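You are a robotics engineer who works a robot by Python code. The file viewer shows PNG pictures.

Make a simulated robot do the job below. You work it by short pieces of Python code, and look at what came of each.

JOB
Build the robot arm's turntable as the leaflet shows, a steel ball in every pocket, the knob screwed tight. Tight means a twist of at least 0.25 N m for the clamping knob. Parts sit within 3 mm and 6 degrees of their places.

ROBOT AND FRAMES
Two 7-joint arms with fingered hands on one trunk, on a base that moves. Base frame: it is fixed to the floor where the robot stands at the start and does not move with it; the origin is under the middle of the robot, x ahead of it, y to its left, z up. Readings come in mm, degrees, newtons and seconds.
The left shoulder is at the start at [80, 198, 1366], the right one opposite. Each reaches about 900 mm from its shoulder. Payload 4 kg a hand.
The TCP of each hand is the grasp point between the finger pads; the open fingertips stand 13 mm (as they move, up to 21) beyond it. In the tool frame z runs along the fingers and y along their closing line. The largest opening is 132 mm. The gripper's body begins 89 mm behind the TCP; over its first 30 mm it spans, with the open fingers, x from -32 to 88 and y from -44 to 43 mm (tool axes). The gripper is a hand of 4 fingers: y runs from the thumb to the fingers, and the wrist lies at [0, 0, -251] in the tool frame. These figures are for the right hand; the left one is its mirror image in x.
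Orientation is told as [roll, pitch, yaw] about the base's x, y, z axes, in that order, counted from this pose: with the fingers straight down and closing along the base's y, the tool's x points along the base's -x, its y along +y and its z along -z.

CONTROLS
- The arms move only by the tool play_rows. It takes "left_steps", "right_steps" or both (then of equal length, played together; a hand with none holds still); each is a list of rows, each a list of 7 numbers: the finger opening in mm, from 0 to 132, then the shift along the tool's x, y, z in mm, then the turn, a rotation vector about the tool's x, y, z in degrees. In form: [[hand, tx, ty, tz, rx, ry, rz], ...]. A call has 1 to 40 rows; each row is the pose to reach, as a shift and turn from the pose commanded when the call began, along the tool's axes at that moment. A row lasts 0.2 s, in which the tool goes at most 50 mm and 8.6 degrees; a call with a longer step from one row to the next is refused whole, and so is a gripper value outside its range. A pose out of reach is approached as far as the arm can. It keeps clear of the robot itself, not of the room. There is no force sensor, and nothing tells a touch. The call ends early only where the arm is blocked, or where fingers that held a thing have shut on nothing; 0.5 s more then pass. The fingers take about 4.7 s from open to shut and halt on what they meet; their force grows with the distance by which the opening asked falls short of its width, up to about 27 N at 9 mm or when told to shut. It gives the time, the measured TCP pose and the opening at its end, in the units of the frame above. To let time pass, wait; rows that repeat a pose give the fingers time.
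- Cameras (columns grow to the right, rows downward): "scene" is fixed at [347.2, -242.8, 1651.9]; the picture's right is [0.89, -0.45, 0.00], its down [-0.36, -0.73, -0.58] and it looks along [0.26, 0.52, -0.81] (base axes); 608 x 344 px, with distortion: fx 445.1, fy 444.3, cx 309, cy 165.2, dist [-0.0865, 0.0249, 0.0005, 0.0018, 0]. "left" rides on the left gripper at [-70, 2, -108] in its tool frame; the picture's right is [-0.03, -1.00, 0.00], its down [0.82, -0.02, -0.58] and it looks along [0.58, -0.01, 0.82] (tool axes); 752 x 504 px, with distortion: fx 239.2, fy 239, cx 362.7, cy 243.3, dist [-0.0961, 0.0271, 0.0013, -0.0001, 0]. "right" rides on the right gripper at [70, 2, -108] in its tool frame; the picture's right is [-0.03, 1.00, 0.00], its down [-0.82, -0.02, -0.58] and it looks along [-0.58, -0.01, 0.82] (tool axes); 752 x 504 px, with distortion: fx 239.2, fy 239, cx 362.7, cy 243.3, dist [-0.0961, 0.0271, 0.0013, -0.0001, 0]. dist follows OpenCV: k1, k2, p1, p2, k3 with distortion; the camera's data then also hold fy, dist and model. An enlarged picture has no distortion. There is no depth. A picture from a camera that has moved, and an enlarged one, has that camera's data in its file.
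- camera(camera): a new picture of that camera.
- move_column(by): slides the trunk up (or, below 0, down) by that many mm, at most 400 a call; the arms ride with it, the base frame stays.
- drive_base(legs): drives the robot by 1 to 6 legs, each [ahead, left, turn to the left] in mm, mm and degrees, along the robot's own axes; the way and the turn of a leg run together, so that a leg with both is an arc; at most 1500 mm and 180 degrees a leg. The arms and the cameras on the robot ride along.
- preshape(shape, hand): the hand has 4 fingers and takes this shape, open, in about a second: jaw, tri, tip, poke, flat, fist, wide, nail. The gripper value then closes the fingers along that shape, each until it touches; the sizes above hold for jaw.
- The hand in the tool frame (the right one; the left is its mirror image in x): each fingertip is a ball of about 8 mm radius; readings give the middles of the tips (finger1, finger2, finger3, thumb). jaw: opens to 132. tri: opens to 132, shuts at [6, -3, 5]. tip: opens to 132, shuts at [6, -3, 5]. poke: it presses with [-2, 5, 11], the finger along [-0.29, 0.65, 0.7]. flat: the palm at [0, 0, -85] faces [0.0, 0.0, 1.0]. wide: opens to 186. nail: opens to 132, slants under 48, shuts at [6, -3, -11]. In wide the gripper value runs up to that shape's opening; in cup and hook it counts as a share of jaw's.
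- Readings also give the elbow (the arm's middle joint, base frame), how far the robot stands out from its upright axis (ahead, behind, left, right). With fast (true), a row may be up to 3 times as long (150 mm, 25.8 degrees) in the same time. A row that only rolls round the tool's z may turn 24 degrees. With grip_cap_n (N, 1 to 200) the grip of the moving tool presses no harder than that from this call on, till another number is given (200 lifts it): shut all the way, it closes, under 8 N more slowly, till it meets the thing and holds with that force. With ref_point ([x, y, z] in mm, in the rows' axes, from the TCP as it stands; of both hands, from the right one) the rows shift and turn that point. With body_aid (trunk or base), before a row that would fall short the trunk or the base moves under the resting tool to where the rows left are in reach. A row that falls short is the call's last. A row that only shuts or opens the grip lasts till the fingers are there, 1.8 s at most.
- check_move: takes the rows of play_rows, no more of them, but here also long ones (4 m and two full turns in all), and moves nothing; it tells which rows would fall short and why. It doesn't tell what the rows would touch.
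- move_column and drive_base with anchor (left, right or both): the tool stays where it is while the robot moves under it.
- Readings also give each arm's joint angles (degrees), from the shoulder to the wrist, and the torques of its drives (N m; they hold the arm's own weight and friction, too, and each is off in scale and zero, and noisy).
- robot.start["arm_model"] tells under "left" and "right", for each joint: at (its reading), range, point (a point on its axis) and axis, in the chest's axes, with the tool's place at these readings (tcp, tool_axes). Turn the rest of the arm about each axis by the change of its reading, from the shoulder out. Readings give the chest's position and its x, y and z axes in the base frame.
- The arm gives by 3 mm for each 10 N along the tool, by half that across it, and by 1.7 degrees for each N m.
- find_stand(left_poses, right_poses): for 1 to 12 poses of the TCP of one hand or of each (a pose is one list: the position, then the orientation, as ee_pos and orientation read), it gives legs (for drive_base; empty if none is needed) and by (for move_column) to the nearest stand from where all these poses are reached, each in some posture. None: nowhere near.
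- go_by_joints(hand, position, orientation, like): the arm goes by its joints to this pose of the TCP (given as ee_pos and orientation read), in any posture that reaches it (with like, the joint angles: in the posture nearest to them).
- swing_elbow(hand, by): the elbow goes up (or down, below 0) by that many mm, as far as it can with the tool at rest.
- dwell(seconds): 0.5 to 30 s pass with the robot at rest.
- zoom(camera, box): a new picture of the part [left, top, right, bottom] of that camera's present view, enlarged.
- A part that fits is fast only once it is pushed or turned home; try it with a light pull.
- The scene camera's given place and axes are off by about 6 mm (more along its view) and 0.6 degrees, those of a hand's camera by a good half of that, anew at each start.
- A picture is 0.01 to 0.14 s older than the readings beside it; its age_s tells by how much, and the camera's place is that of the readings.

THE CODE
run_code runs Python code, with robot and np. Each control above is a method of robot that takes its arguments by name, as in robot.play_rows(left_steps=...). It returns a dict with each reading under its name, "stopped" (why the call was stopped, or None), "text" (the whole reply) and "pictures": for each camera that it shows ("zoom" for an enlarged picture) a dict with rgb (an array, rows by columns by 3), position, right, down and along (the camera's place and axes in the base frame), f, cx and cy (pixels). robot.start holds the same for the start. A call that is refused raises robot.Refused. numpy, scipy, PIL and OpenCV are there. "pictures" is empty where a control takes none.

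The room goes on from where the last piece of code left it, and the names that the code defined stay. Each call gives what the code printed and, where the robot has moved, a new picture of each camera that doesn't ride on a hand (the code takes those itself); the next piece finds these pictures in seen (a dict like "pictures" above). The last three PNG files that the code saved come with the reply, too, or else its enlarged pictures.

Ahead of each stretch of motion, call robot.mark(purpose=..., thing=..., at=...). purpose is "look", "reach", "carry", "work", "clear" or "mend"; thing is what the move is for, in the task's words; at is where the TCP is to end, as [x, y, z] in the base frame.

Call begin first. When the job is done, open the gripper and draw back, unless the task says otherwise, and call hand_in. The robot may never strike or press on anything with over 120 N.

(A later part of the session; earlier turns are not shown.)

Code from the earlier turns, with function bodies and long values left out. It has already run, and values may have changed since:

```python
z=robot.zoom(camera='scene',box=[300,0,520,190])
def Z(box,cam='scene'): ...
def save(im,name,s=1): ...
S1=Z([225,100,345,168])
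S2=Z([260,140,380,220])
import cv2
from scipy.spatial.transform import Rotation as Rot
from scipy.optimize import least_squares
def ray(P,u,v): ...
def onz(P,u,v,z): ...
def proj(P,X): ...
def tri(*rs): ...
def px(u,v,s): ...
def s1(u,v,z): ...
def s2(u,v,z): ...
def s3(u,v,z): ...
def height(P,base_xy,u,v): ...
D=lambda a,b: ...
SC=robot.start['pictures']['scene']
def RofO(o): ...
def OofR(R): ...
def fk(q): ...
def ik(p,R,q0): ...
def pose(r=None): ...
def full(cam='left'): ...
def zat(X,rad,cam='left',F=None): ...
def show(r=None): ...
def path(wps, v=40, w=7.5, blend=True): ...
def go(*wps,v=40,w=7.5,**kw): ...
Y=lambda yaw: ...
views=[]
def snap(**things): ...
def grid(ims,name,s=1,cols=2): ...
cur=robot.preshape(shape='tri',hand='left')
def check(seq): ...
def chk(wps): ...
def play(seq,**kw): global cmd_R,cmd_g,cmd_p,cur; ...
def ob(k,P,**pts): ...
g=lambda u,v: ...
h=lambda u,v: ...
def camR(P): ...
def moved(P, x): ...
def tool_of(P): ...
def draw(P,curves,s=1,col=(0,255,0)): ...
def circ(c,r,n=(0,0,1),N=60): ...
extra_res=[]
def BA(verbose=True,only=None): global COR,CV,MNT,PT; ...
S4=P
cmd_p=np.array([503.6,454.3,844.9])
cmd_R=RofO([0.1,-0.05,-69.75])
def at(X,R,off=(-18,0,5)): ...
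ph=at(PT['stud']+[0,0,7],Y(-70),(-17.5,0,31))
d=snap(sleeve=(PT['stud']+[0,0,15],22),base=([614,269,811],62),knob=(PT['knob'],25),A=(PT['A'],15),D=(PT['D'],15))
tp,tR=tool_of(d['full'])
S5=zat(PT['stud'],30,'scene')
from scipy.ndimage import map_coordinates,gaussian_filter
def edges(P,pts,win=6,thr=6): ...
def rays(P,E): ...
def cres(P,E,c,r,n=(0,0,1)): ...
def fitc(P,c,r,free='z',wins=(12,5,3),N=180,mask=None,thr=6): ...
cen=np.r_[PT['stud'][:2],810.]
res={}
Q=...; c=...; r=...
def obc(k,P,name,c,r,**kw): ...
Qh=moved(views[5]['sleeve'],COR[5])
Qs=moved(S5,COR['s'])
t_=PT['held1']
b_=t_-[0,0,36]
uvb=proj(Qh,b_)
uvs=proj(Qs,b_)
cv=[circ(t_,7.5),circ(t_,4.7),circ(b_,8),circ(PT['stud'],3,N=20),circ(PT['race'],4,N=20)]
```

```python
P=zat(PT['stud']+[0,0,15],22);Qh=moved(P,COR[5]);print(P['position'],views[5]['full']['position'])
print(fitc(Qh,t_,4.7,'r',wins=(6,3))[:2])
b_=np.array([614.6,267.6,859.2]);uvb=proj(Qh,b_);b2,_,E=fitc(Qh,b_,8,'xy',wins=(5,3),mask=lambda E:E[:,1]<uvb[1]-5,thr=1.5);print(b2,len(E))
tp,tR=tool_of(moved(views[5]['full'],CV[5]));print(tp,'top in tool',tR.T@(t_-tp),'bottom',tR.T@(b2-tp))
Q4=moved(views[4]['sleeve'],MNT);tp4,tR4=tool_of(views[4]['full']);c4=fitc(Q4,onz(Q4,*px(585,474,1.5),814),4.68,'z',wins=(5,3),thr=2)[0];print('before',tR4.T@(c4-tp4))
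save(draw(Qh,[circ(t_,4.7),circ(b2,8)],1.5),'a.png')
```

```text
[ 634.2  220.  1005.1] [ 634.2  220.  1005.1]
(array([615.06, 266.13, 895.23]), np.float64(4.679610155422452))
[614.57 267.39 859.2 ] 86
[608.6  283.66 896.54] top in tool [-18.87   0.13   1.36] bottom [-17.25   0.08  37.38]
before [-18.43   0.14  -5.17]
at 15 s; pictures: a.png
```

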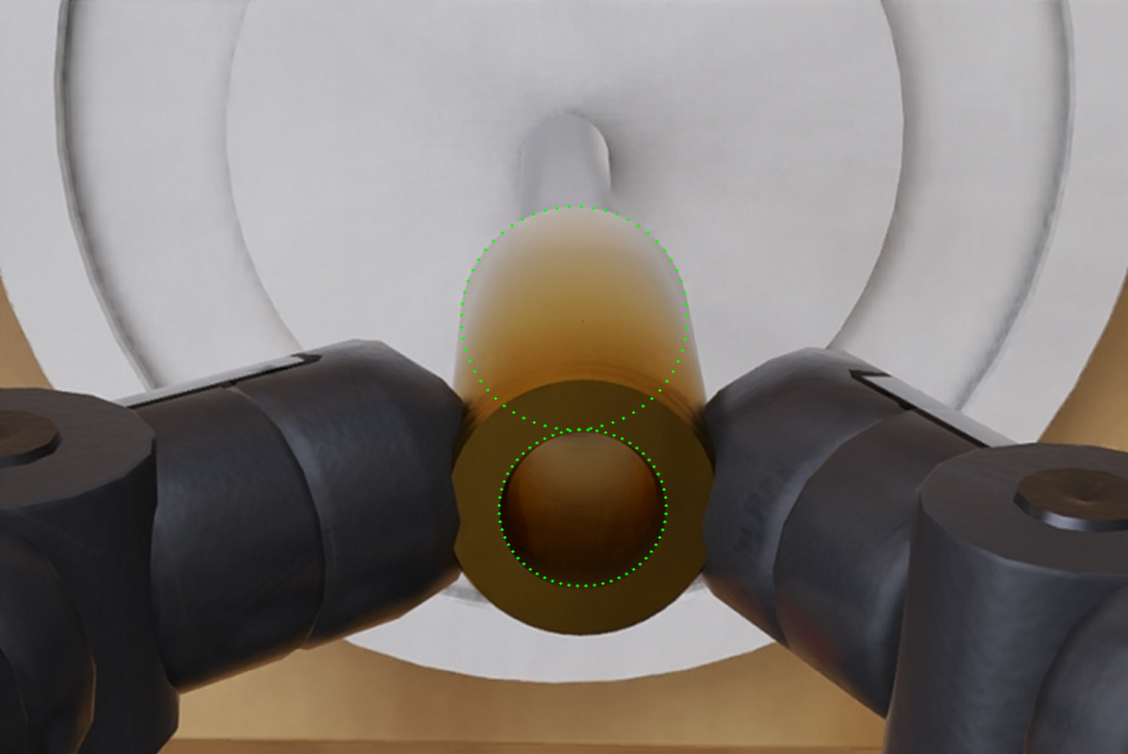

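```python
p0=cmd_p.copy()
play([(7,p0+dp,cmd_R) for dp in np.array([[-.45,1.4,-0.5],[-.5,1.6,-3],[-.6,1.9,-7],[-.8,2.4,-12],[-.9,2.7,-17]])]);show()
d=snap(sleeve=(PT['stud']+[0,0,5],22),base=([614,269,811],62))
S5=zat(PT['stud'],30,'scene');save(S5['rgb'],'b.png',2)
grid([d['sleeve'],d['base']],'a.png')
```

```text
t 16.7 pos [609.0, 285.4, 877.9] ori [0.1, -0.1, -70.3] grip 11.2 stopped None | cmd [607.13 287.82 876.78] [  0.   0. -70.]
  tips [[-18.2, 13.0, 4.1], [17.4, 6.8, 1.5], [18.1, -6.3, 2.0], [-18.2, -12.8, 4.6]] 
  q [45.6, -22.9, 47.1, 83.8, 52.6, -138.0, 51.6] tau [1.55, 5.47, 10.71, 5.64, -0.1, 0.12, -0.13]
at 17 s; pictures: scene, b.png, a.png
```

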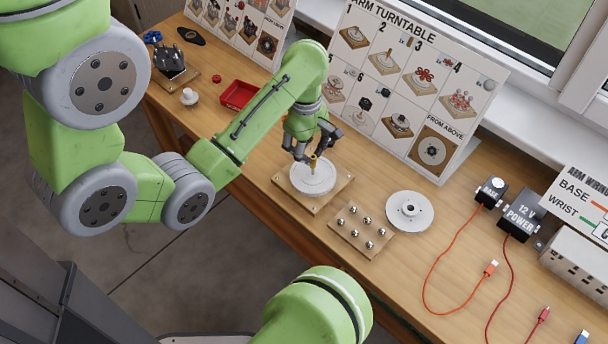

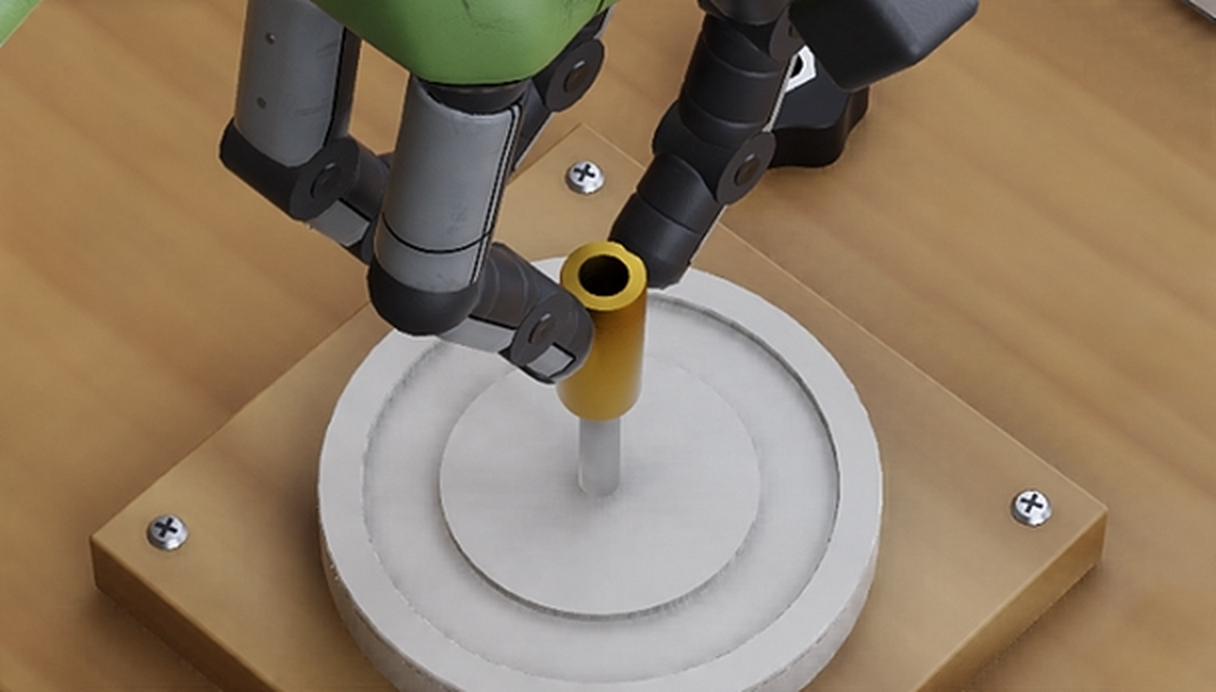

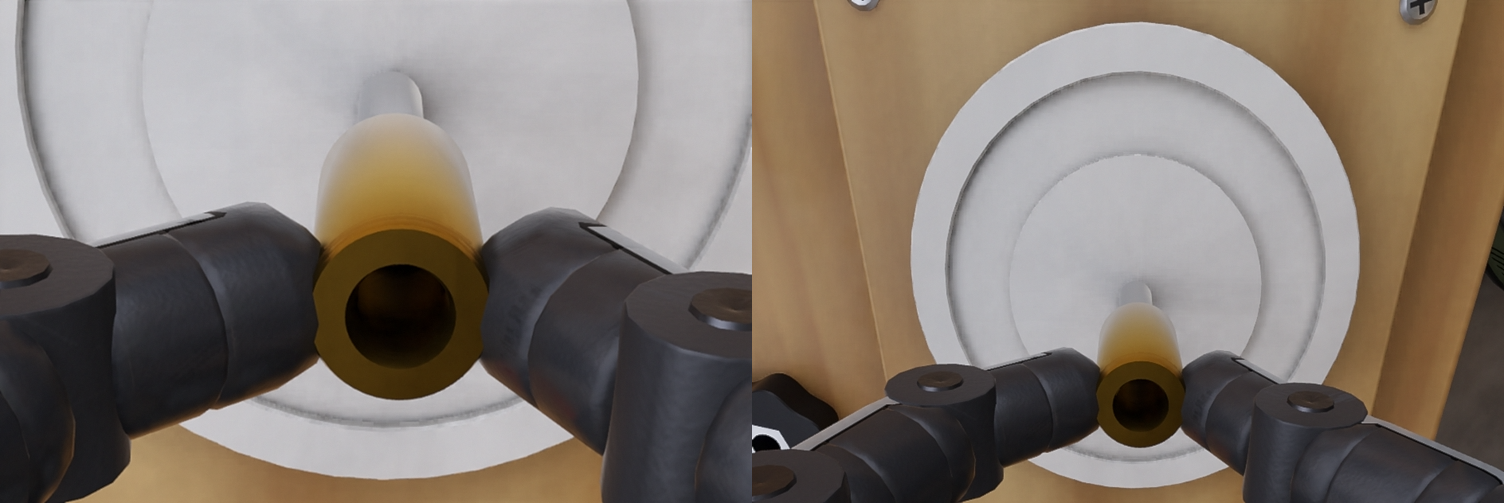

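```python
p0=cmd_p.copy()
play(path([(p0+[0,0,-30.5],cmd_R,7,9)]));show()
robot.mark(purpose='clear',thing='brass sleeve',at=(p0+[0,0,5]).tolist())
play([(30,cmd_p,cmd_R)]);show()
d=snap(sleeve=(PT['stud']-[0,0,10],22),base=([614,269,811],62))
S5=zat(PT['stud'],30,'scene');save(S5['rgb'],'b.png',2)
grid([d['sleeve'],d['base']],'a.png')
# cage geometry from the earlier views
hub=PT['hub'];Q0=moved(views[0]['cage'],COR[0]);Q2=moved(views[2]['cage'],COR[2]);QS=moved(S1,COR['s'])
rings=[]
for k in range(6):
    a=np.radians(17.7+60*k);c=np.r_[hub[:2]+38.3*np.array([np.cos(a),np.sin(a)]),782]
    o=[]
    for Q in (Q0,Q2,QS):
        try: o.append(fitc(Q,c,10.8,'r',wins=(3,2))[:2])
        except Exception as e: o.append(None)
    print(o)
cv=lambda z:[circ(np.r_[hub[:2]+38.3*np.array([np.cos(np.radians(17.7+60*k)),np.sin(np.radians(17.7+60*k))]),z],r,N=30) for k in range(6) for r in (10.8,13.8)]+[circ(hub,14.6),circ(hub,8.6)]
grid([draw(Q0,cv(782)),draw(Q2,cv(782)),draw(QS,cv(782))],'c.png')
```

```text
t 18.2 pos [606.9, 285.1, 847.5] ori [0.1, -0.1, -70.3] grip 11.1 stopped None | cmd [607.13 287.82 846.28] [  0.   0. -70.]
  tips [[-18.2, 13.0, 4.1], [17.4, 6.8, 1.5], [18.1, -6.3, 2.0], [-18.2, -12.8, 4.6]] 
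  q [45.7, -21.0, 41.7, 83.2, 47.5, -130.6, 46.4] tau [0.99, 5.02, 10.18, 5.67, -0.03, 0.01, -0.12]
t 19.7 pos [606.4, 284.8, 847.1] ori [0.1, -0.1, -70.3] grip 29.0 stopped None | cmd [607.13 287.82 846.28] [  0.   0. -70.]
  tips [[-18.1, 23.2, 6.0], [17.6, 22.3, 6.3], [17.8, -23.0, 5.1], [-17.5, -23.5, 4.6]] 
  q [45.7, -21.1, 41.6, 83.2, 47.4, -130.4, 46.3] tau [1.16, 5.74, 10.54, 5.37, 0.0, 0.03, -0.09]
[(array([705.8 , 456.49, 782.  ]), np.float64(11.300387578353014)), (array([707.26, 457.49, 782.  ]), np.float64(10.316568515565963)), (array([706.34, 457.95, 782.  ]), np.float64(10.110505334665064))]
[(array([678.07, 483.53, 782.  ]), np.float64(10.101170231341143)), (array([677.52, 482.85, 782.  ]), np.float64(11.354648138961204)), (array([678.36, 483.79, 782.  ]), np.float64(10.15147401301162))]
[(array([641.  , 470.82, 782.  ]), np.float64(11.19886100133294)), (array([641.25, 470.8 , 782.  ]), np.float64(11.42549535364218)), (array([641.57, 470.3 , 782.  ]), np.float64(11.883353565339982))]
[(array([632.8 , 433.35, 782.  ]), np.float64(11.155245481363272)), (array([633.08, 433.08, 782.  ]), np.float64(11.223985297469044)), (array([633.39, 433.21, 782.  ]), np.float64(11.873951249388735))]
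[(array([661.28, 407.25, 782.  ]), np.float64(11.074518513782197)), (array([661.72, 407.04, 782.  ]), np.float64(11.501278853133929)), (array([661.31, 407.47, 782.  ]), np.float64(11.891621979384636))]
[(array([697.78, 420.68, 782.  ]), np.float64(10.128153203390623)), (array([698.27, 418.67, 782.  ]), np.float64(11.850229907238075)), (array([697.64, 418.94, 782.  ]), np.float64(11.83767880058702))]
at 20 s; pictures: scene, b.png, a.png, c.png
```

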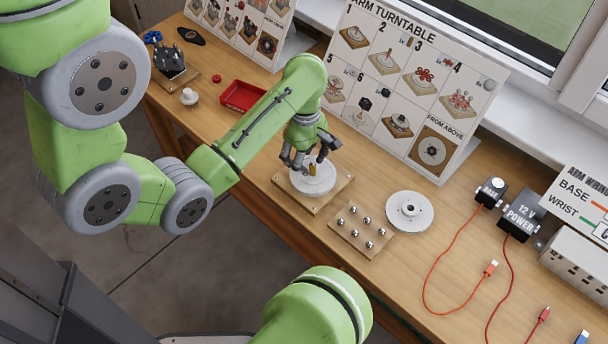

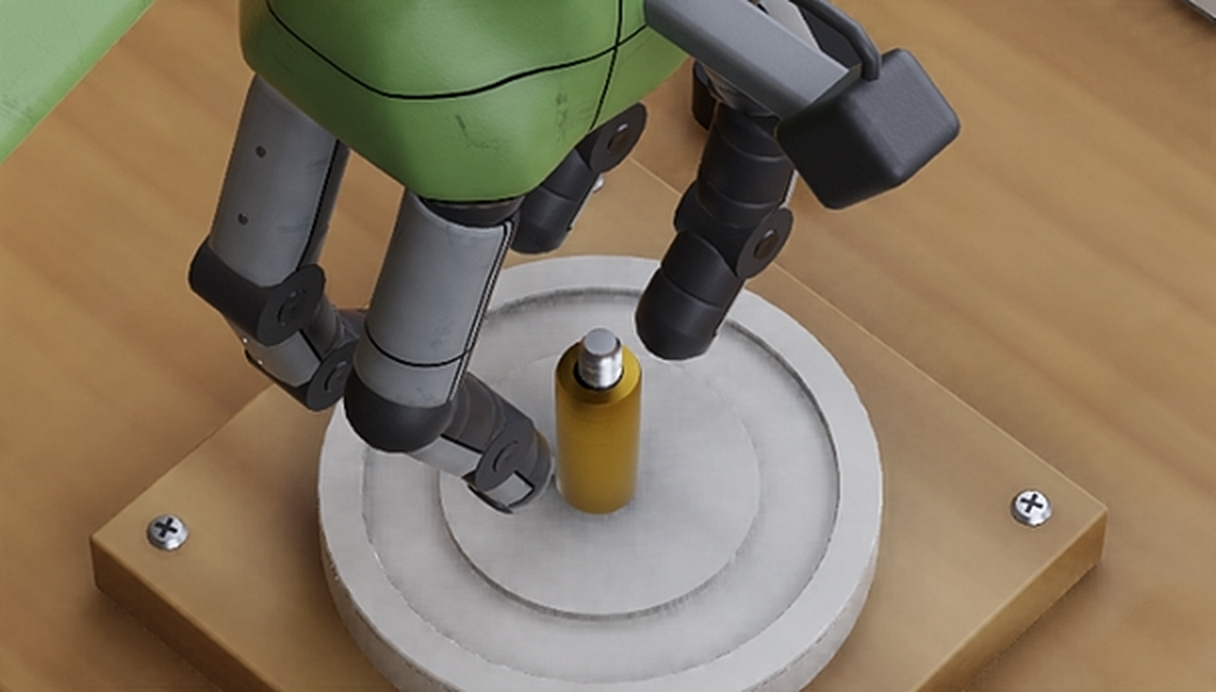

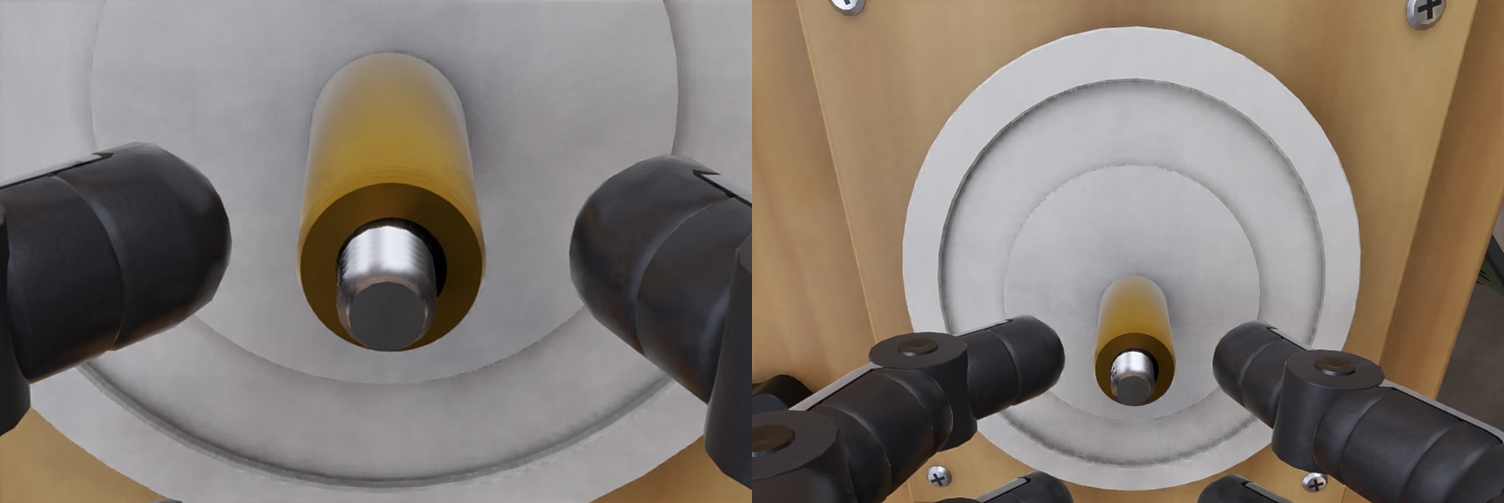

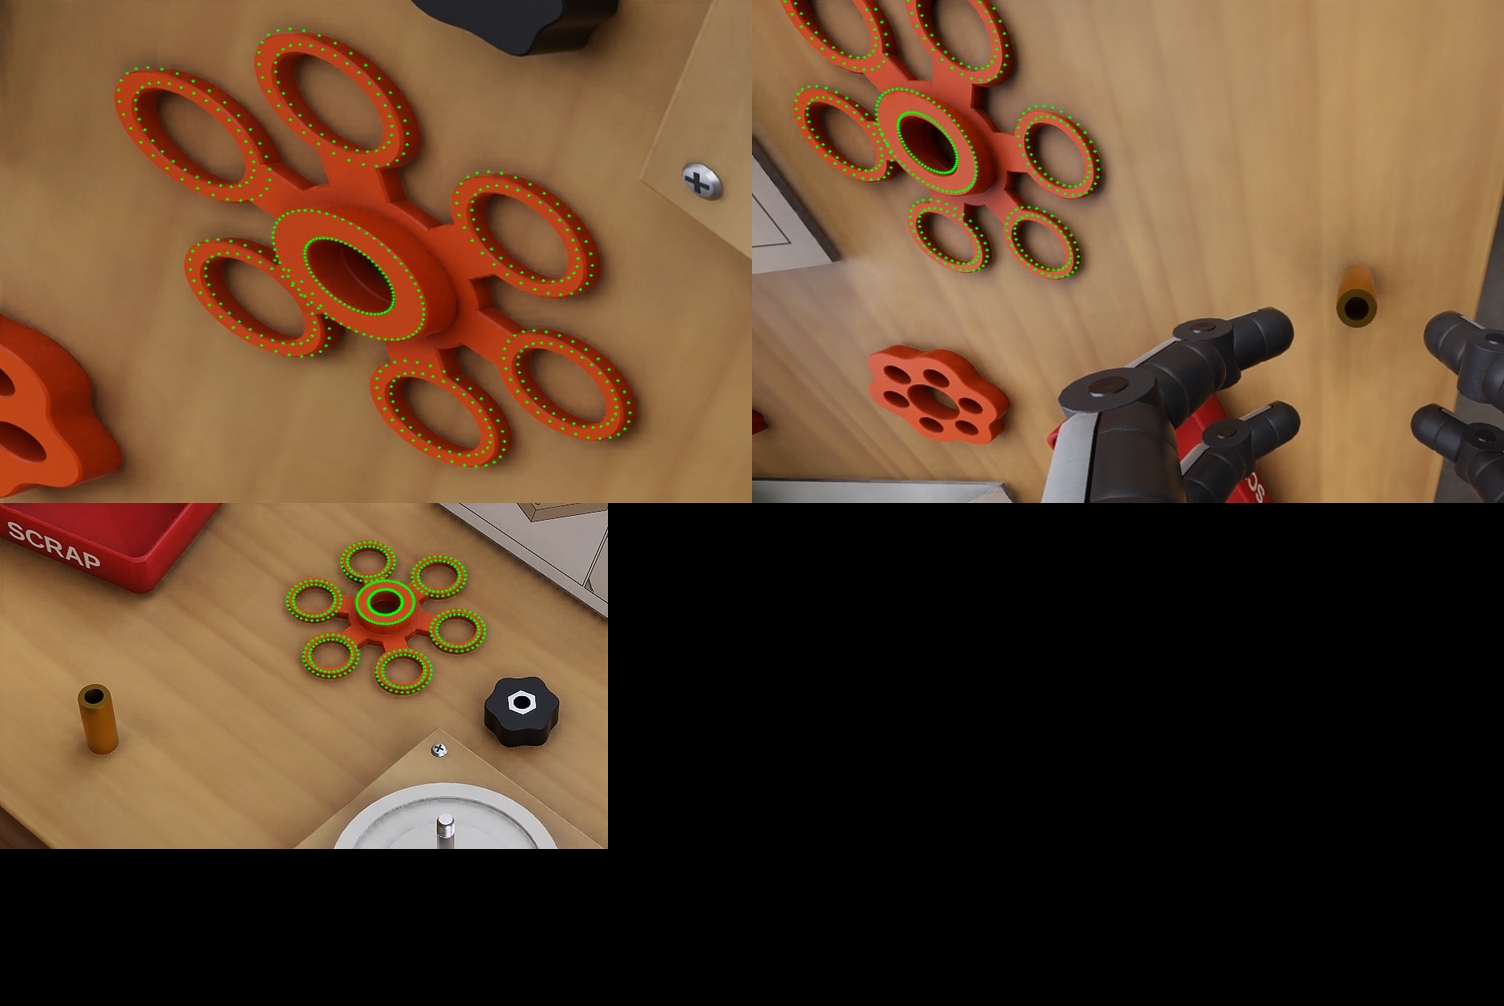

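```python
obc(7,views[7]['base'],'race',PT['race'],53.9);ob(7,views[7]['base'],A=g(938.5,477),D=g(1314.5,483));ob(7,views[7]['sleeve'],stud=(386,315))
BA(only=['race','stud','hub','knob','plate'])
T=777.3
SCc=moved(SC,COR['s']);ZL=moved(z['pictures']['zoom'],COR['s'])
bl=onz(ZL,120,182,T);br=onz(ZL,354,340,T);e=(bl-br)/np.linalg.norm(bl-br);nU=np.array([e[1],-e[0],0])
o,dd=ray(ZL,483,131);tr=o+dd*((br-o)@e)/(dd@e);print(bl,br,tr,'lean',np.degrees(np.arctan2((tr-br)@nU,tr[2]-T)),'normal az',np.degrees(np.arctan2(nU[1],nU[0])))
for n in ['hub','knob','plate','stud']: print(n,(br-PT[n])@nU,(PT[n]-br)@e)
F=views[2]['full'];Fc=moved(F,MNT);tp,tR=tool_of(F)
for uv,x in [((268,296),-29),((345,247),-28),((211,440),-18),((223,318),-22),((735,340),-18)]:
    o,dd=ray(Fc,*px(*uv,1.3));o=tR.T@(o-tp);dd=tR.T@dd;print(o+dd*(x-o[0])/dd[0])
```

```text
mount [-1.43  2.23  1.93  0.22  0.26  0.26] +- [0.32 0.58 0.84 0.11 0.1  0.1 ] rms 0.5332324304060517
0 [-0.81 -0.21 -0.41  0.06 -0.03  0.03]
1 [-0.07 -0.28 -1.31 -0.02  0.02  0.03]
s [ 1.98 -0.11 -1.19 -0.14 -0.01  0.27]
r [-0.67 -1.37 -3.08  0.01  0.1  -0.12]
2 [-0.42 -0.39 -0.49 -0.04 -0.02  0.05]
3 [-0.54  0.03 -0.42 -0.07 -0.04  0.02]
5 [ 0.61 -1.26 -0.32 -0.06 -0.02 -0.08]
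7 [ 0.55 -0.82 -0.17  0.01 -0.05  0.04]
race [614.15 268.88 810.22] [0.41 0.6  1.16]
stud [614.12 268.86 855.61] [0.4  0.6  1.06]
hub [669.56 444.91 791.99] [0.51 0.78 1.11]
knob [700.29 355.19 792.86] [0.54 0.86 1.3 ]
plate [768.17  96.02 800.08] [1.15 0.74 1.68]
[727.68 515.51 777.3 ] [874.   119.29 777.3 ] [1009.98  169.51 1045.03] lean 28.433312352786114 normal az 20.26868122859882
hub 78.97639705131412 376.2843551248696
knob 81.22833617723366 281.4712965563818
plate 107.33068984644692 14.83202402759893
stud 191.9716849500579 230.34130639816735
[-29.    50.57 -46.48]
[-28.    42.67 -14.43]
[-18.    48.68 -77.69]
[-22.    65.54 -46.06]
[-18.   -69.66 -46.93]
at 20 s; pictures: none, as the robot has not moved
```

```python
hub=PT['hub'];Rc=Y(-42.0)
robot.mark(purpose='reach',thing='ball cage',at=[hub[0],hub[1],794])
go((cmd_p+[0,0,32],cmd_R,30,20),([645,375,868],Y(-55),30,35),(np.r_[hub[:2]+[0.5,1],822],Rc,30,30),(np.r_[hub[:2]+[0.5,1],808],Rc,30,10))
d=snap(hub=(hub,22),cage=(hub-[0,0,10],60))
S5=zat(hub,30,'scene');save(S5['rgb'],'b.png',2)
k=len(views)-1
print(obc(k,d['hub'],'hub',hub,8.6,wins=(25,8,3))[:2])
grid([draw(moved(d['hub'],MNT),[circ(hub,8.6)]),d['cage']],'a.png')
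```

```text
t 22.8 pos [670.3, 444.0, 808.4] ori [0.0, 0.1, -42.3] grip 29.4 stopped None | cmd [670.06 445.91 808.  ] [  0.   0. -42.]
  tips [[-18.1, 23.2, 6.0], [17.8, 23.1, 4.9], [17.8, -23.0, 5.1], [-17.5, -23.5, 4.6]] 
  q [61.0, 10.6, 27.8, 53.1, 36.2, -111.6, 47.8] tau [1.09, 11.94, 11.97, 5.33, -0.02, 0.08, -0.08]
(array([670.78, 445.74, 791.99]), np.float64(8.361342392528803))
at 23 s; pictures: scene, b.png, a.png
```

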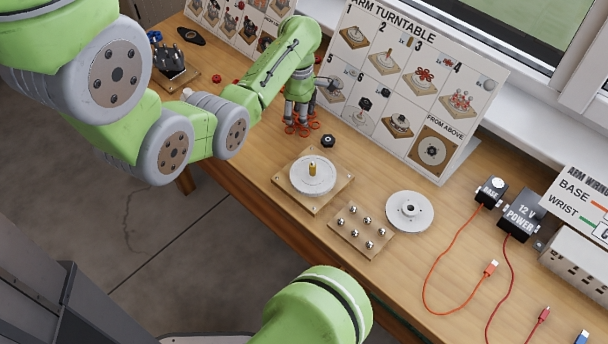

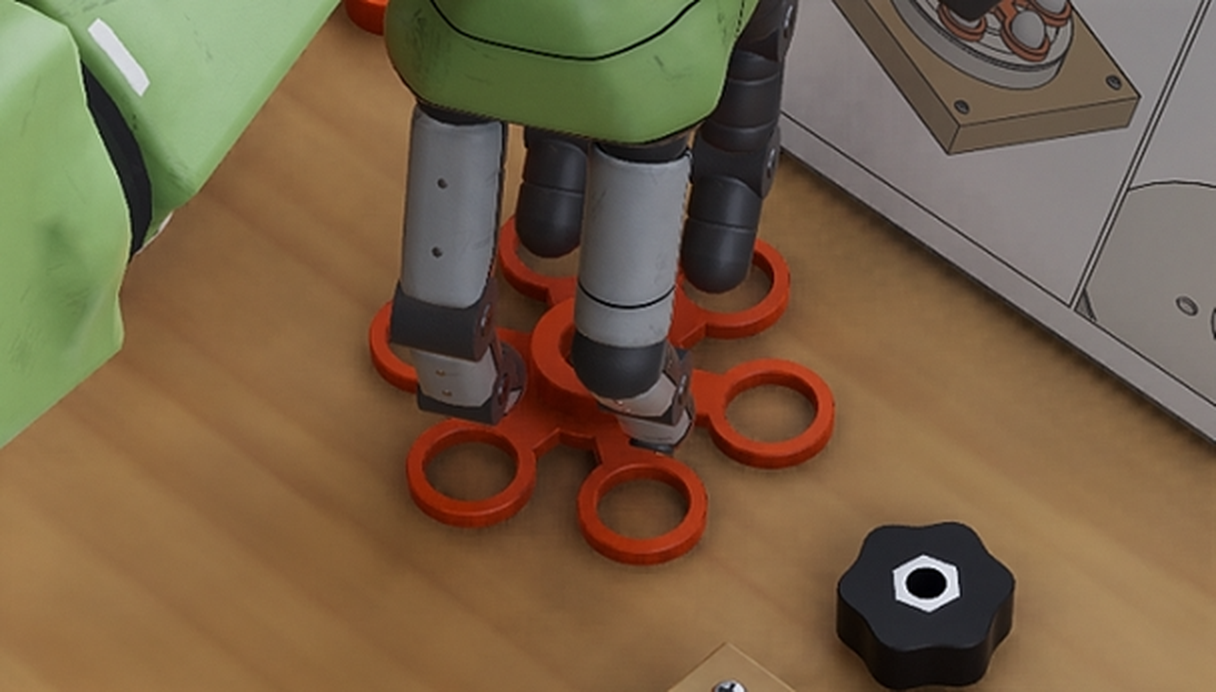

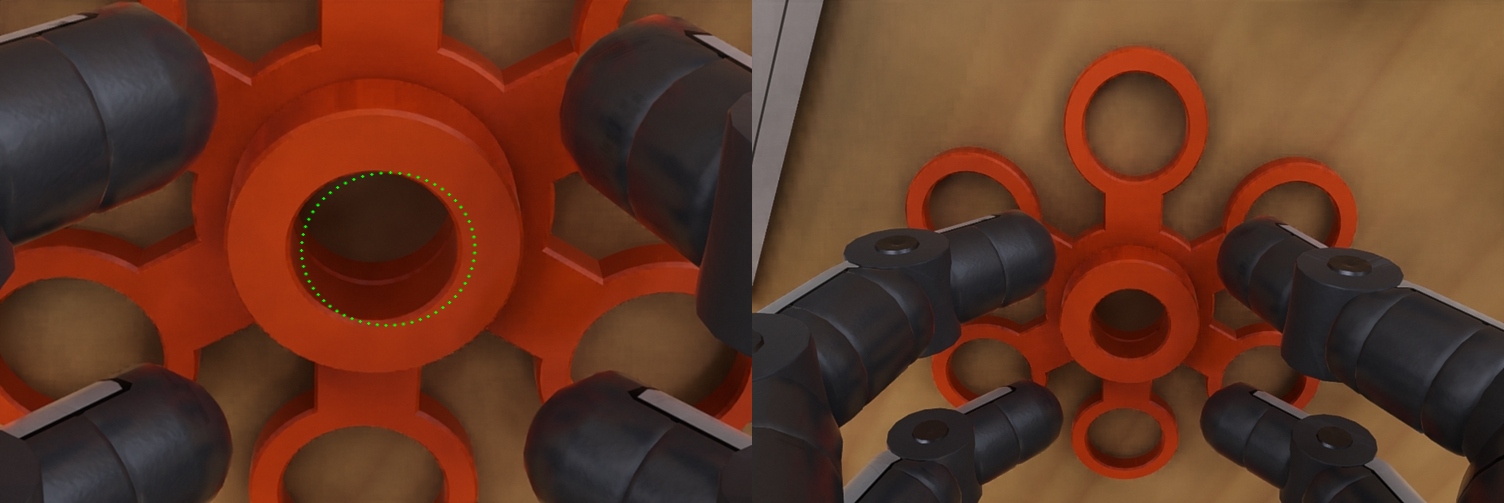

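```python
BA(verbose=False);hub=PT['hub']
def now(k=None):
    k=len(views)-1 if k is None else k
    return tool_of(moved(views[k]['full'],CV[k]))
tp,tR=now();print(tp,'hub in tool',tR.T@(hub-tp),hub)
pg=cmd_p+np.r_[hub[:2]-tp[:2],794.7-tp[2]];print(pg)
go((pg,Rc,20,6))
d=snap(hub=(hub,22));k=len(views)-1
Q=moved(d['hub'],MNT);tp,tR=tool_of(d['hub']);c=fitc(Q,hub,8.4,'z',wins=(20,8,3))[0];print('hub in tool',tR.T@(c-tp))
play([(0,cmd_p,cmd_R)],grip_cap_n=10);show()
d2=snap(hub=(hub,22),cage=(hub-[0,0,10],60))
Q=moved(d2['hub'],MNT);tp,tR=tool_of(d2['hub']);c=fitc(Q,hub,8.4,'z',wins=(20,8,3))[0];print('hub in tool',tR.T@(c-tp))
S5=zat(hub,30,'scene');save(S5['rgb'],'b.png',2)
grid([d['hub'],d2['hub']],'a.png')
```

```text
[670.36 444.02 808.09] hub in tool [ 1.48  0.71 16.62] [669.73 445.55 791.48]
[669.42 447.45 794.61]
t 24.3 pos [671.3, 446.9, 797.6] ori [-0.1, 0.1, -41.8] grip 19.8 stopped None | cmd [669.42 447.45 794.61] [  0.   0. -42.]
  tips [[-18.3, 13.7, 4.1], [17.9, 14.8, 4.0], [18.1, -15.0, 4.4], [-18.1, -16.4, 4.3]] 
  q [61.3, 12.1, 25.9, 51.5, 34.9, -108.8, 46.7] tau [1.06, 10.52, 10.6, 4.46, -0.15, 0.22, -0.13]
hub in tool [ 0.09 -0.69  6.6 ]
t 25.0 pos [672.1, 446.3, 797.3] ori [-0.1, 0.1, -41.8] grip 13.2 stopped None | cmd [669.42 447.45 794.61] [  0.   0. -42.]
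  tips [[-18.0, 7.9, 2.3], [18.1, 6.7, 1.6], [17.6, -8.3, 3.0], [-18.8, -10.3, 3.0]] 
  q [61.2, 12.0, 25.9, 51.6, 34.8, -108.7, 46.7] tau [0.5, 10.2, 10.75, 4.66, 0.16, 0.07, -0.03]
hub in tool [-0.16 -1.01  5.14]
at 25 s; pictures: scene, b.png, a.png
```

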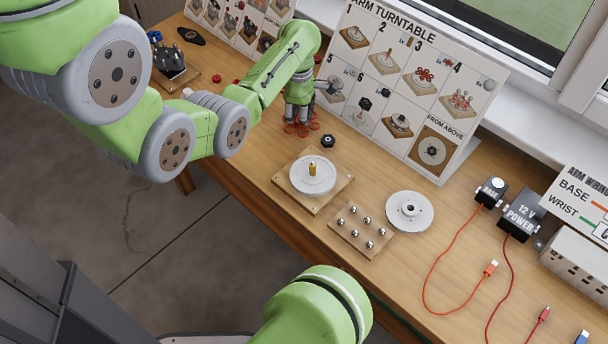

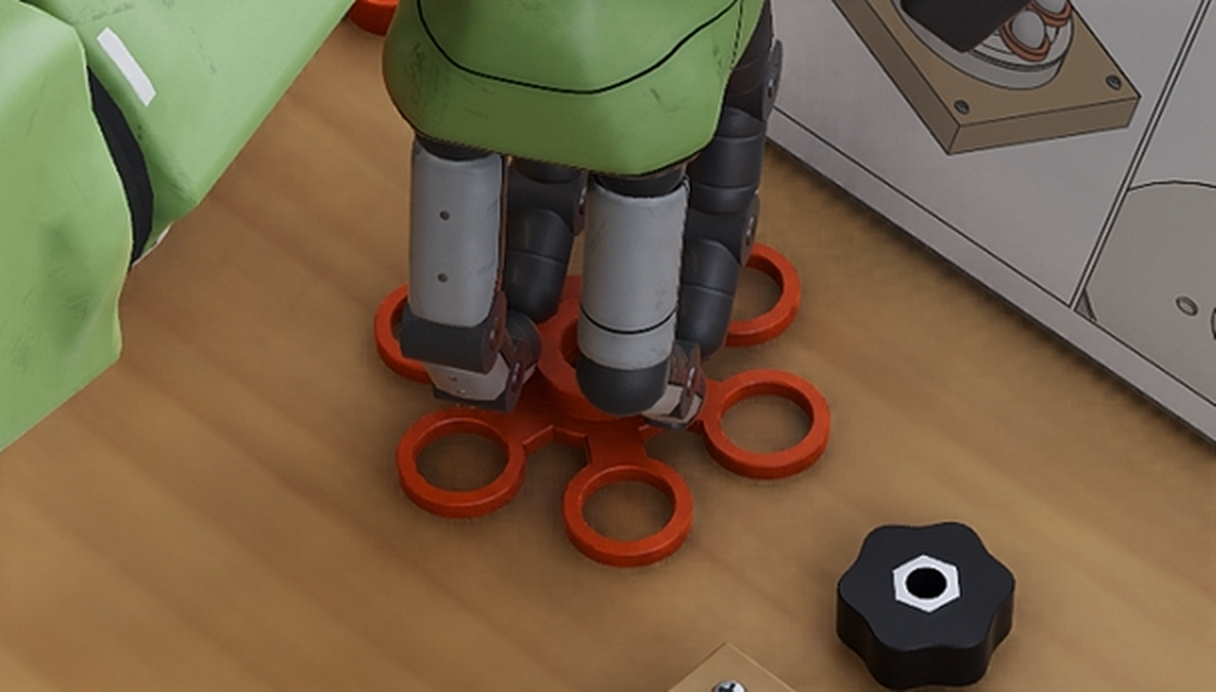

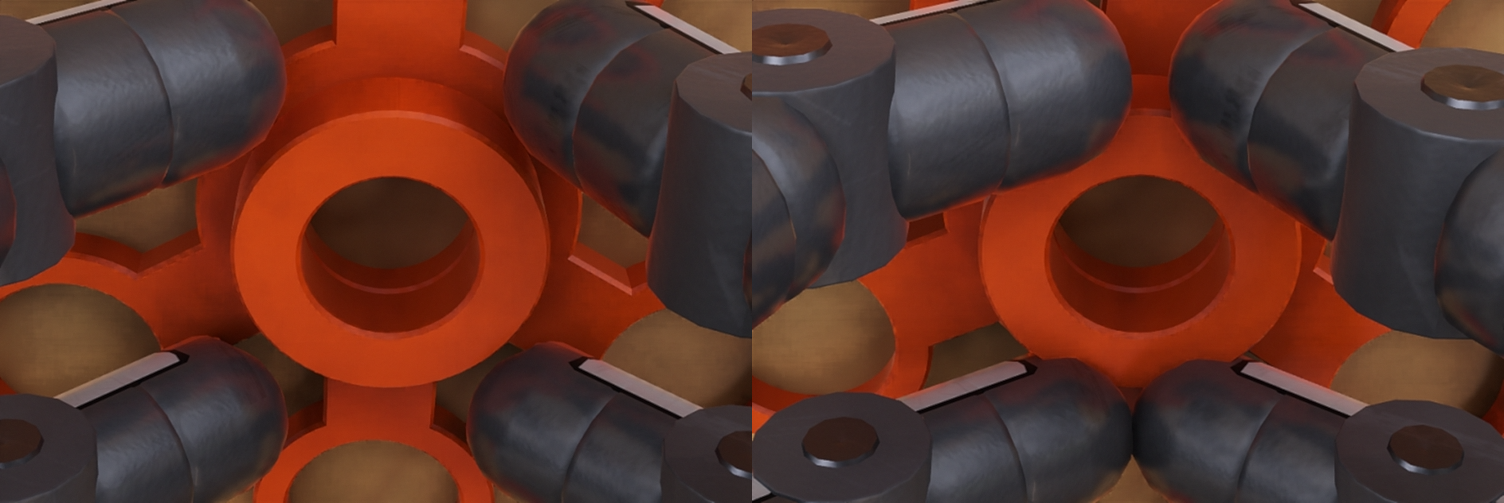

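```python
def intool(Q,uv,tp,tR,x):
    o,dd=ray(Q,*uv);o=tR.T@(o-tp);dd=tR.T@dd;return o+dd*(x-o[0])/dd[0]
tp,tR=now(2);Q=moved(S4,COR['s'])
for uv,x in [((474,437),-13),((514,459),-23.5),((493,391),-28),((486,428),-13)]: print(intool(Q,px(*uv,2),tp,tR,x))
save(S4['rgb'][140:250,170:330],'a.png',7)
P=zat(hub+[0,0,0],55);save(P['rgb'],'b.png',1.6)
print(cur['text'])
```

```text
[-13.   -36.71  13.78]
[-23.5  -35.21  13.27]
[-28.   -39.04 -15.45]
[-13.   -33.53  13.81]
clock: 25.0
left_ee_pos: [672.1, 446.3, 797.3]
left_orientation: [-0.1, 0.1, -41.8]
left_grip_width: 13.2
left_shape: tri
left_fingertips: [[-18.0, 7.9, 2.3], [18.1, 6.7, 1.6], [17.6, -8.3, 3.0], [-18.8, -10.3, 3.0]]
left_joint angles: [61.2, 12.0, 25.9, 51.6, 34.8, -108.7, 46.7]
left_joint torques: [0.5, 10.2, 10.75, 4.66, 0.16, 0.07, -0.03]
left_elbow: [427.3, 264.5, 1090.3]
right_ee_pos: [403.3, -149.1, 1015.4]
right_orientation: [-0.1, 0.2, -24.7]
right_grip_width: 131.9
right_shape: jaw
right_fingertips: [[17.2, 74.2, 5.7], [-18.0, 73.8, 5.4], [-18.1, -73.5, 5.2], [18.5, -74.1, 5.4]]
right_joint angles: [-33.7, -54.1, 92.3, 79.9, 105.6, 164.1, 49.3]
right_joint torques: [0.72, 3.61, 10.21, 6.32, 0.14, 0.0, -0.1]
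right_elbow: [121.7, -192.3, 1152.7]
left joints allow a turn about the tool's z of: [220.0, -130.0]
trunk travel left (down, up): [-775.0, 65.0]
robot x, y, heading: [138.2, 22.1, -25.1]
stands out: [402.0, 275.0, 671.0, 352.0]
chest position: [136.6, 21.2, 1362.8]
chest axes: [[0.9075, -0.4201, -0.0009], [0.4201, 0.9075, -0.0012], [0.0013, 0.0007, 1.0]]
at 25 s; pictures: a.png, b.png
```

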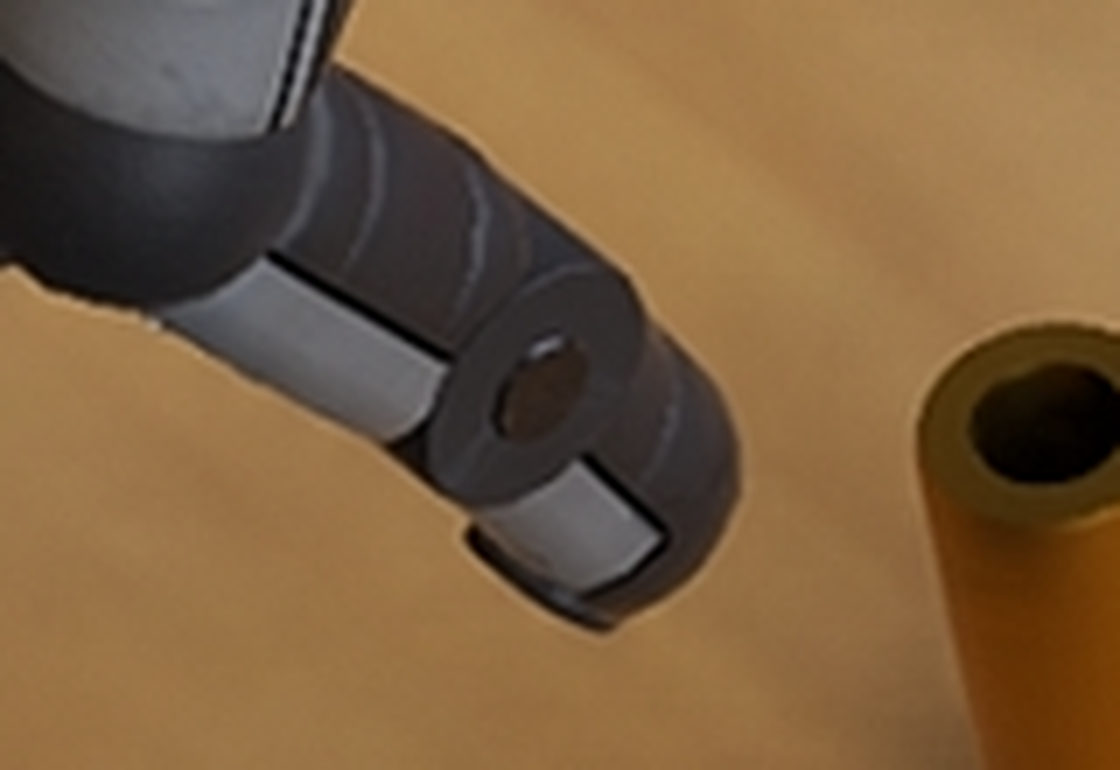

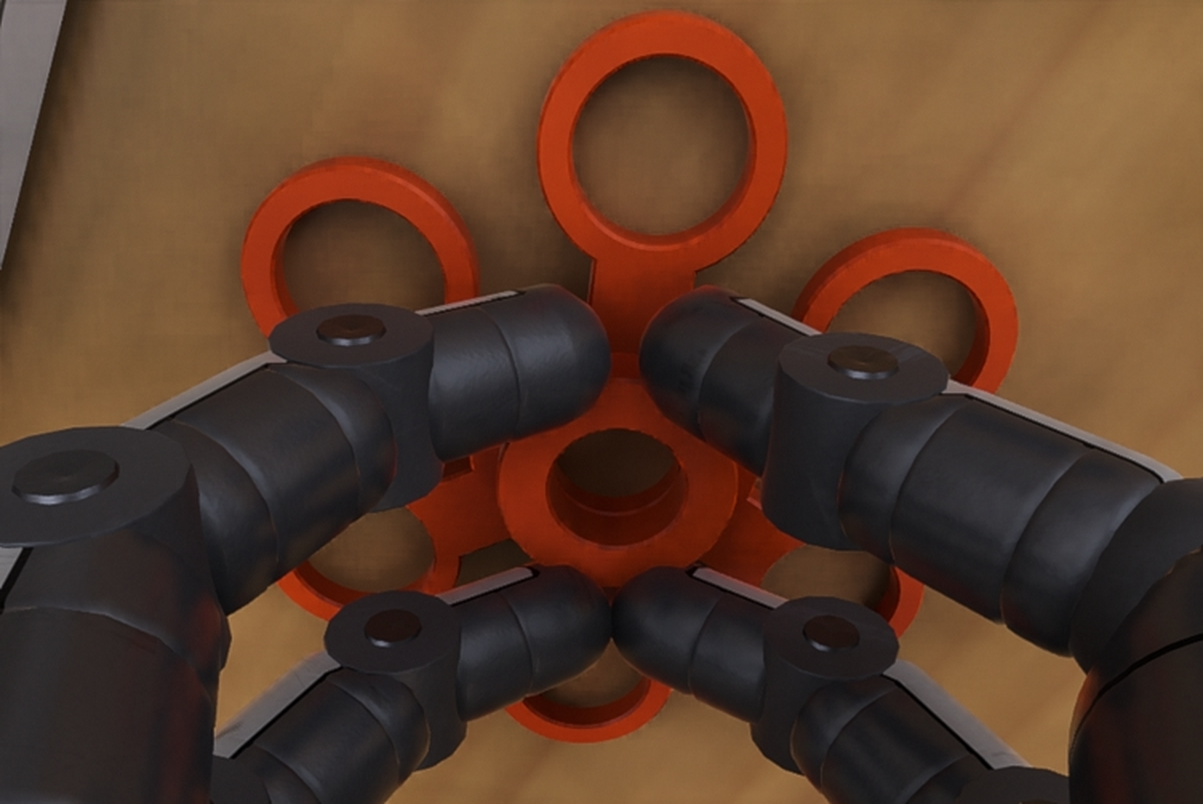

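```python
robot.mark(purpose='carry',thing='ball cage',at=[614,269,831])
go((cmd_p+[1,-0.5,13],cmd_R,0,5))
d2=snap(hub=(hub+[0,0,8],22),cage=(hub,60))
Q=moved(d2['hub'],MNT);tp,tR=tool_of(d2['hub']);c=fitc(Q,tp+tR@[0,-1,6],8.4,'z',wins=(30,8,3))[0];print('hub in tool',tR.T@(c-tp))
S5=zat(hub,30,'scene');save(S5['rgb'],'b.png',2)
grid([draw(Q,[circ(c,8.4)]),d2['cage']],'a.png')
```

```text
t 26.3 pos [670.5, 444.8, 810.2] ori [-0.1, 0.2, -41.9] grip 10.1 stopped None | cmd [670.42 446.95 807.61] [  0.   0. -42.]
  tips [[-17.9, 6.7, 3.5], [17.5, 4.5, 2.2], [17.6, -8.3, 3.0], [-18.8, -6.5, 1.4]] 
  q [61.2, 10.7, 28.1, 52.7, 36.2, -111.6, 48.2] tau [1.01, 12.39, 12.12, 5.14, 0.03, 0.01, -0.04]
hub in tool [-0.65 -1.65  7.48]
at 26 s; pictures: scene, b.png, a.png
```

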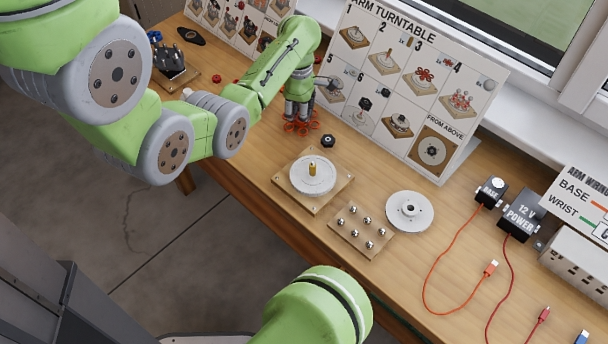

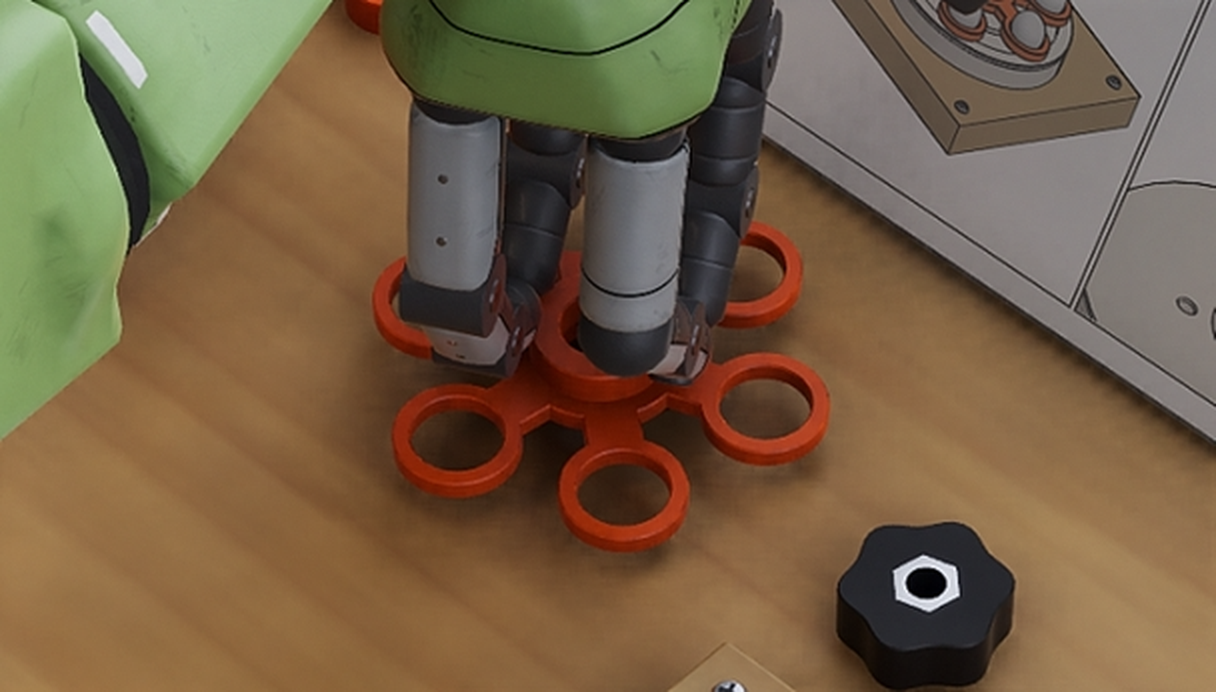

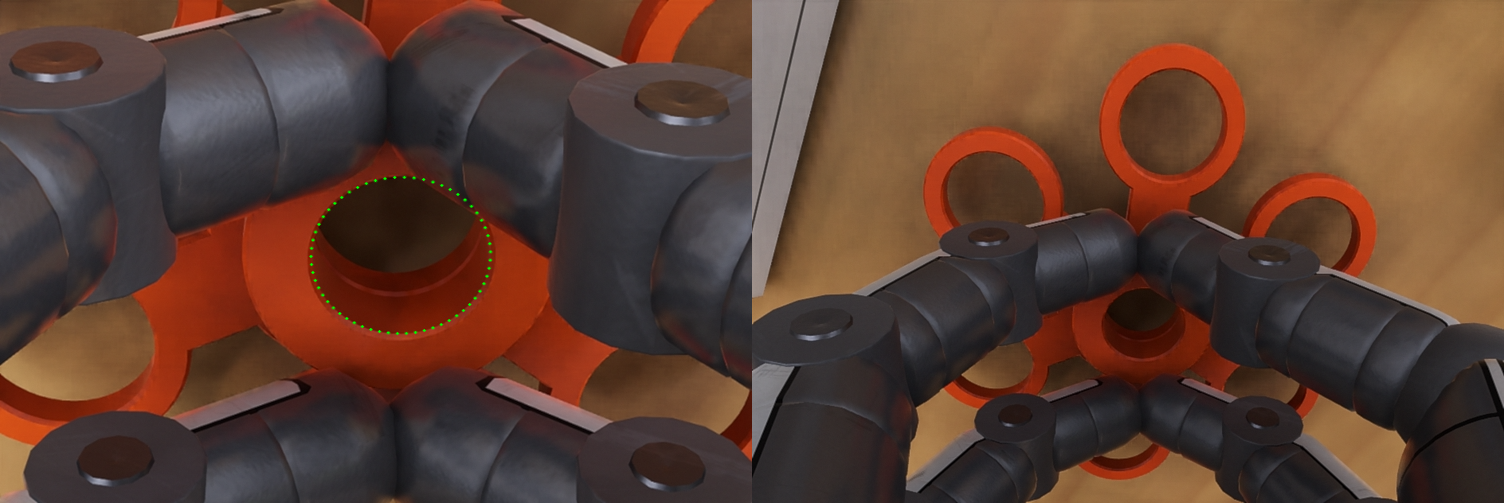

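```python
def orange_edges(P,up=3):
    im=P['rgb'].astype(np.float32);sc=im[...,0]-1.75*im[...,1]+0.0
    sc=cv2.resize(cv2.GaussianBlur(sc,(0,0),0.6),None,fx=up,fy=up,interpolation=cv2.INTER_CUBIC)
    m=(sc>5).astype(np.uint8);cs,_=cv2.findContours(m,cv2.RETR_LIST,cv2.CHAIN_APPROX_NONE)
    E=np.vstack([c[::3*up,0] for c in cs if len(c)>60]).astype(float);E=(E+.5)/up-.5
    H,W=im.shape[:2];return E[(E[:,0]>2)&(E[:,1]>2)&(E[:,0]<W-3)&(E[:,1]<H-3)]
RC=38.3*np.array([[np.cos(a),np.sin(a)] for a in np.radians(np.arange(6)*60)])
def cage_res(Q,E,c,R,geo):
    h,rin,rout,sc=geo;o=R.T@(Q['position']-c);dd=rays(Q,E)@R
    ds=[]
    for zz in (-h-.4,-h-3.6):
        X=(o+dd*((zz-o[2])/dd[:,2])[:,None])[:,:2];ds.append(np.linalg.norm(X[:,None]-RC[None]*sc,axis=2))
    ds=np.array(ds);j=ds.mean(0).argmin(1);ds=ds[:,np.arange(len(E)),j]
    a=ds.max(0)-rin;b=ds.min(0)-rout
    return np.where(np.abs(a)<np.abs(b),a,b)
def cageR(x): return Rot.from_rotvec([x[3],x[4],0],degrees=True).as_matrix()@Rot.from_euler('z',x[5],degrees=True).as_matrix()
GEO=[10.5,10.8,13.9,1.0]
def fit_cage(Qs,x0,free_geo=False,bore=None):
    Es=[orange_edges(Q) for Q in Qs];x=np.r_[x0,GEO[1:]] if free_geo else np.array(x0,float)
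    def f(x):
        geo=[GEO[0],*x[6:]] if free_geo else GEO
        return np.concatenate([cage_res(Q,E,x[:3],cageR(x),geo) for Q,E in zip(Qs,Es)])
    for fs in (1.5,.5,.2): s=least_squares(f,x,loss='cauchy',f_scale=fs);x=s.x
    print('cage',x,'inl',(np.abs(s.fun)<.3).sum(),len(s.fun));return x
def cage_curves(x):
    R=cageR(x);return [circ(x[:3]+R@np.r_[c*GEO[3],-GEO[0]],r,R[:,2],24) for c in RC for r in GEO[1:3]]+[circ(x[:3],8.4,R[:,2],30),circ(x[:3],14.4,R[:,2],30)]
x=fit_cage([moved(views[8]['cage'],COR[8]),moved(views[0]['cage'],COR[0]),moved(views[2]['cage'],COR[2]),moved(S1,COR['s'])],[*hub,0,0,17.7],True)
GEO=[GEO[0]+hub[2]-x[2],*x[6:]];print(GEO)
Qh=moved(d2['cage'],MNT);Qs=moved(S5,COR['s'])
xh=fit_cage([Qh],[670,444,801,0,0,11]);xs=fit_cage([Qh,Qs],xh)
for x in (xh,xs): print('hub in tool',tR.T@(x[:3]-tp),'axis in tool',np.degrees(tR.T@cageR(x)[:,2]))
grid([draw(Qh,cage_curves(xh)),draw(Qs,cage_curves(xs))],'a.png')
```

```text
cage [669.41 445.89 793.26   0.22  -0.22  17.25   9.41  14.17   0.99] inl 1923 4297
[np.float64(8.717763518634001), np.float64(9.413113708361987), np.float64(14.165799952435899), np.float64(0.9884559528809842)]
cage [669.12 444.68 800.64   1.93   0.33  11.43] inl 462 1005
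cage [668.94 444.62 800.13   2.29   0.49  11.45] inl 620 1498
hub in tool [ 0.08 -1.8   8.34] axis in tool [ -1.46  -1.22 -57.27]
hub in tool [ 0.17 -1.96  8.86] axis in tool [ -1.82  -1.39 -57.25]
at 26 s; pictures: a.png
```

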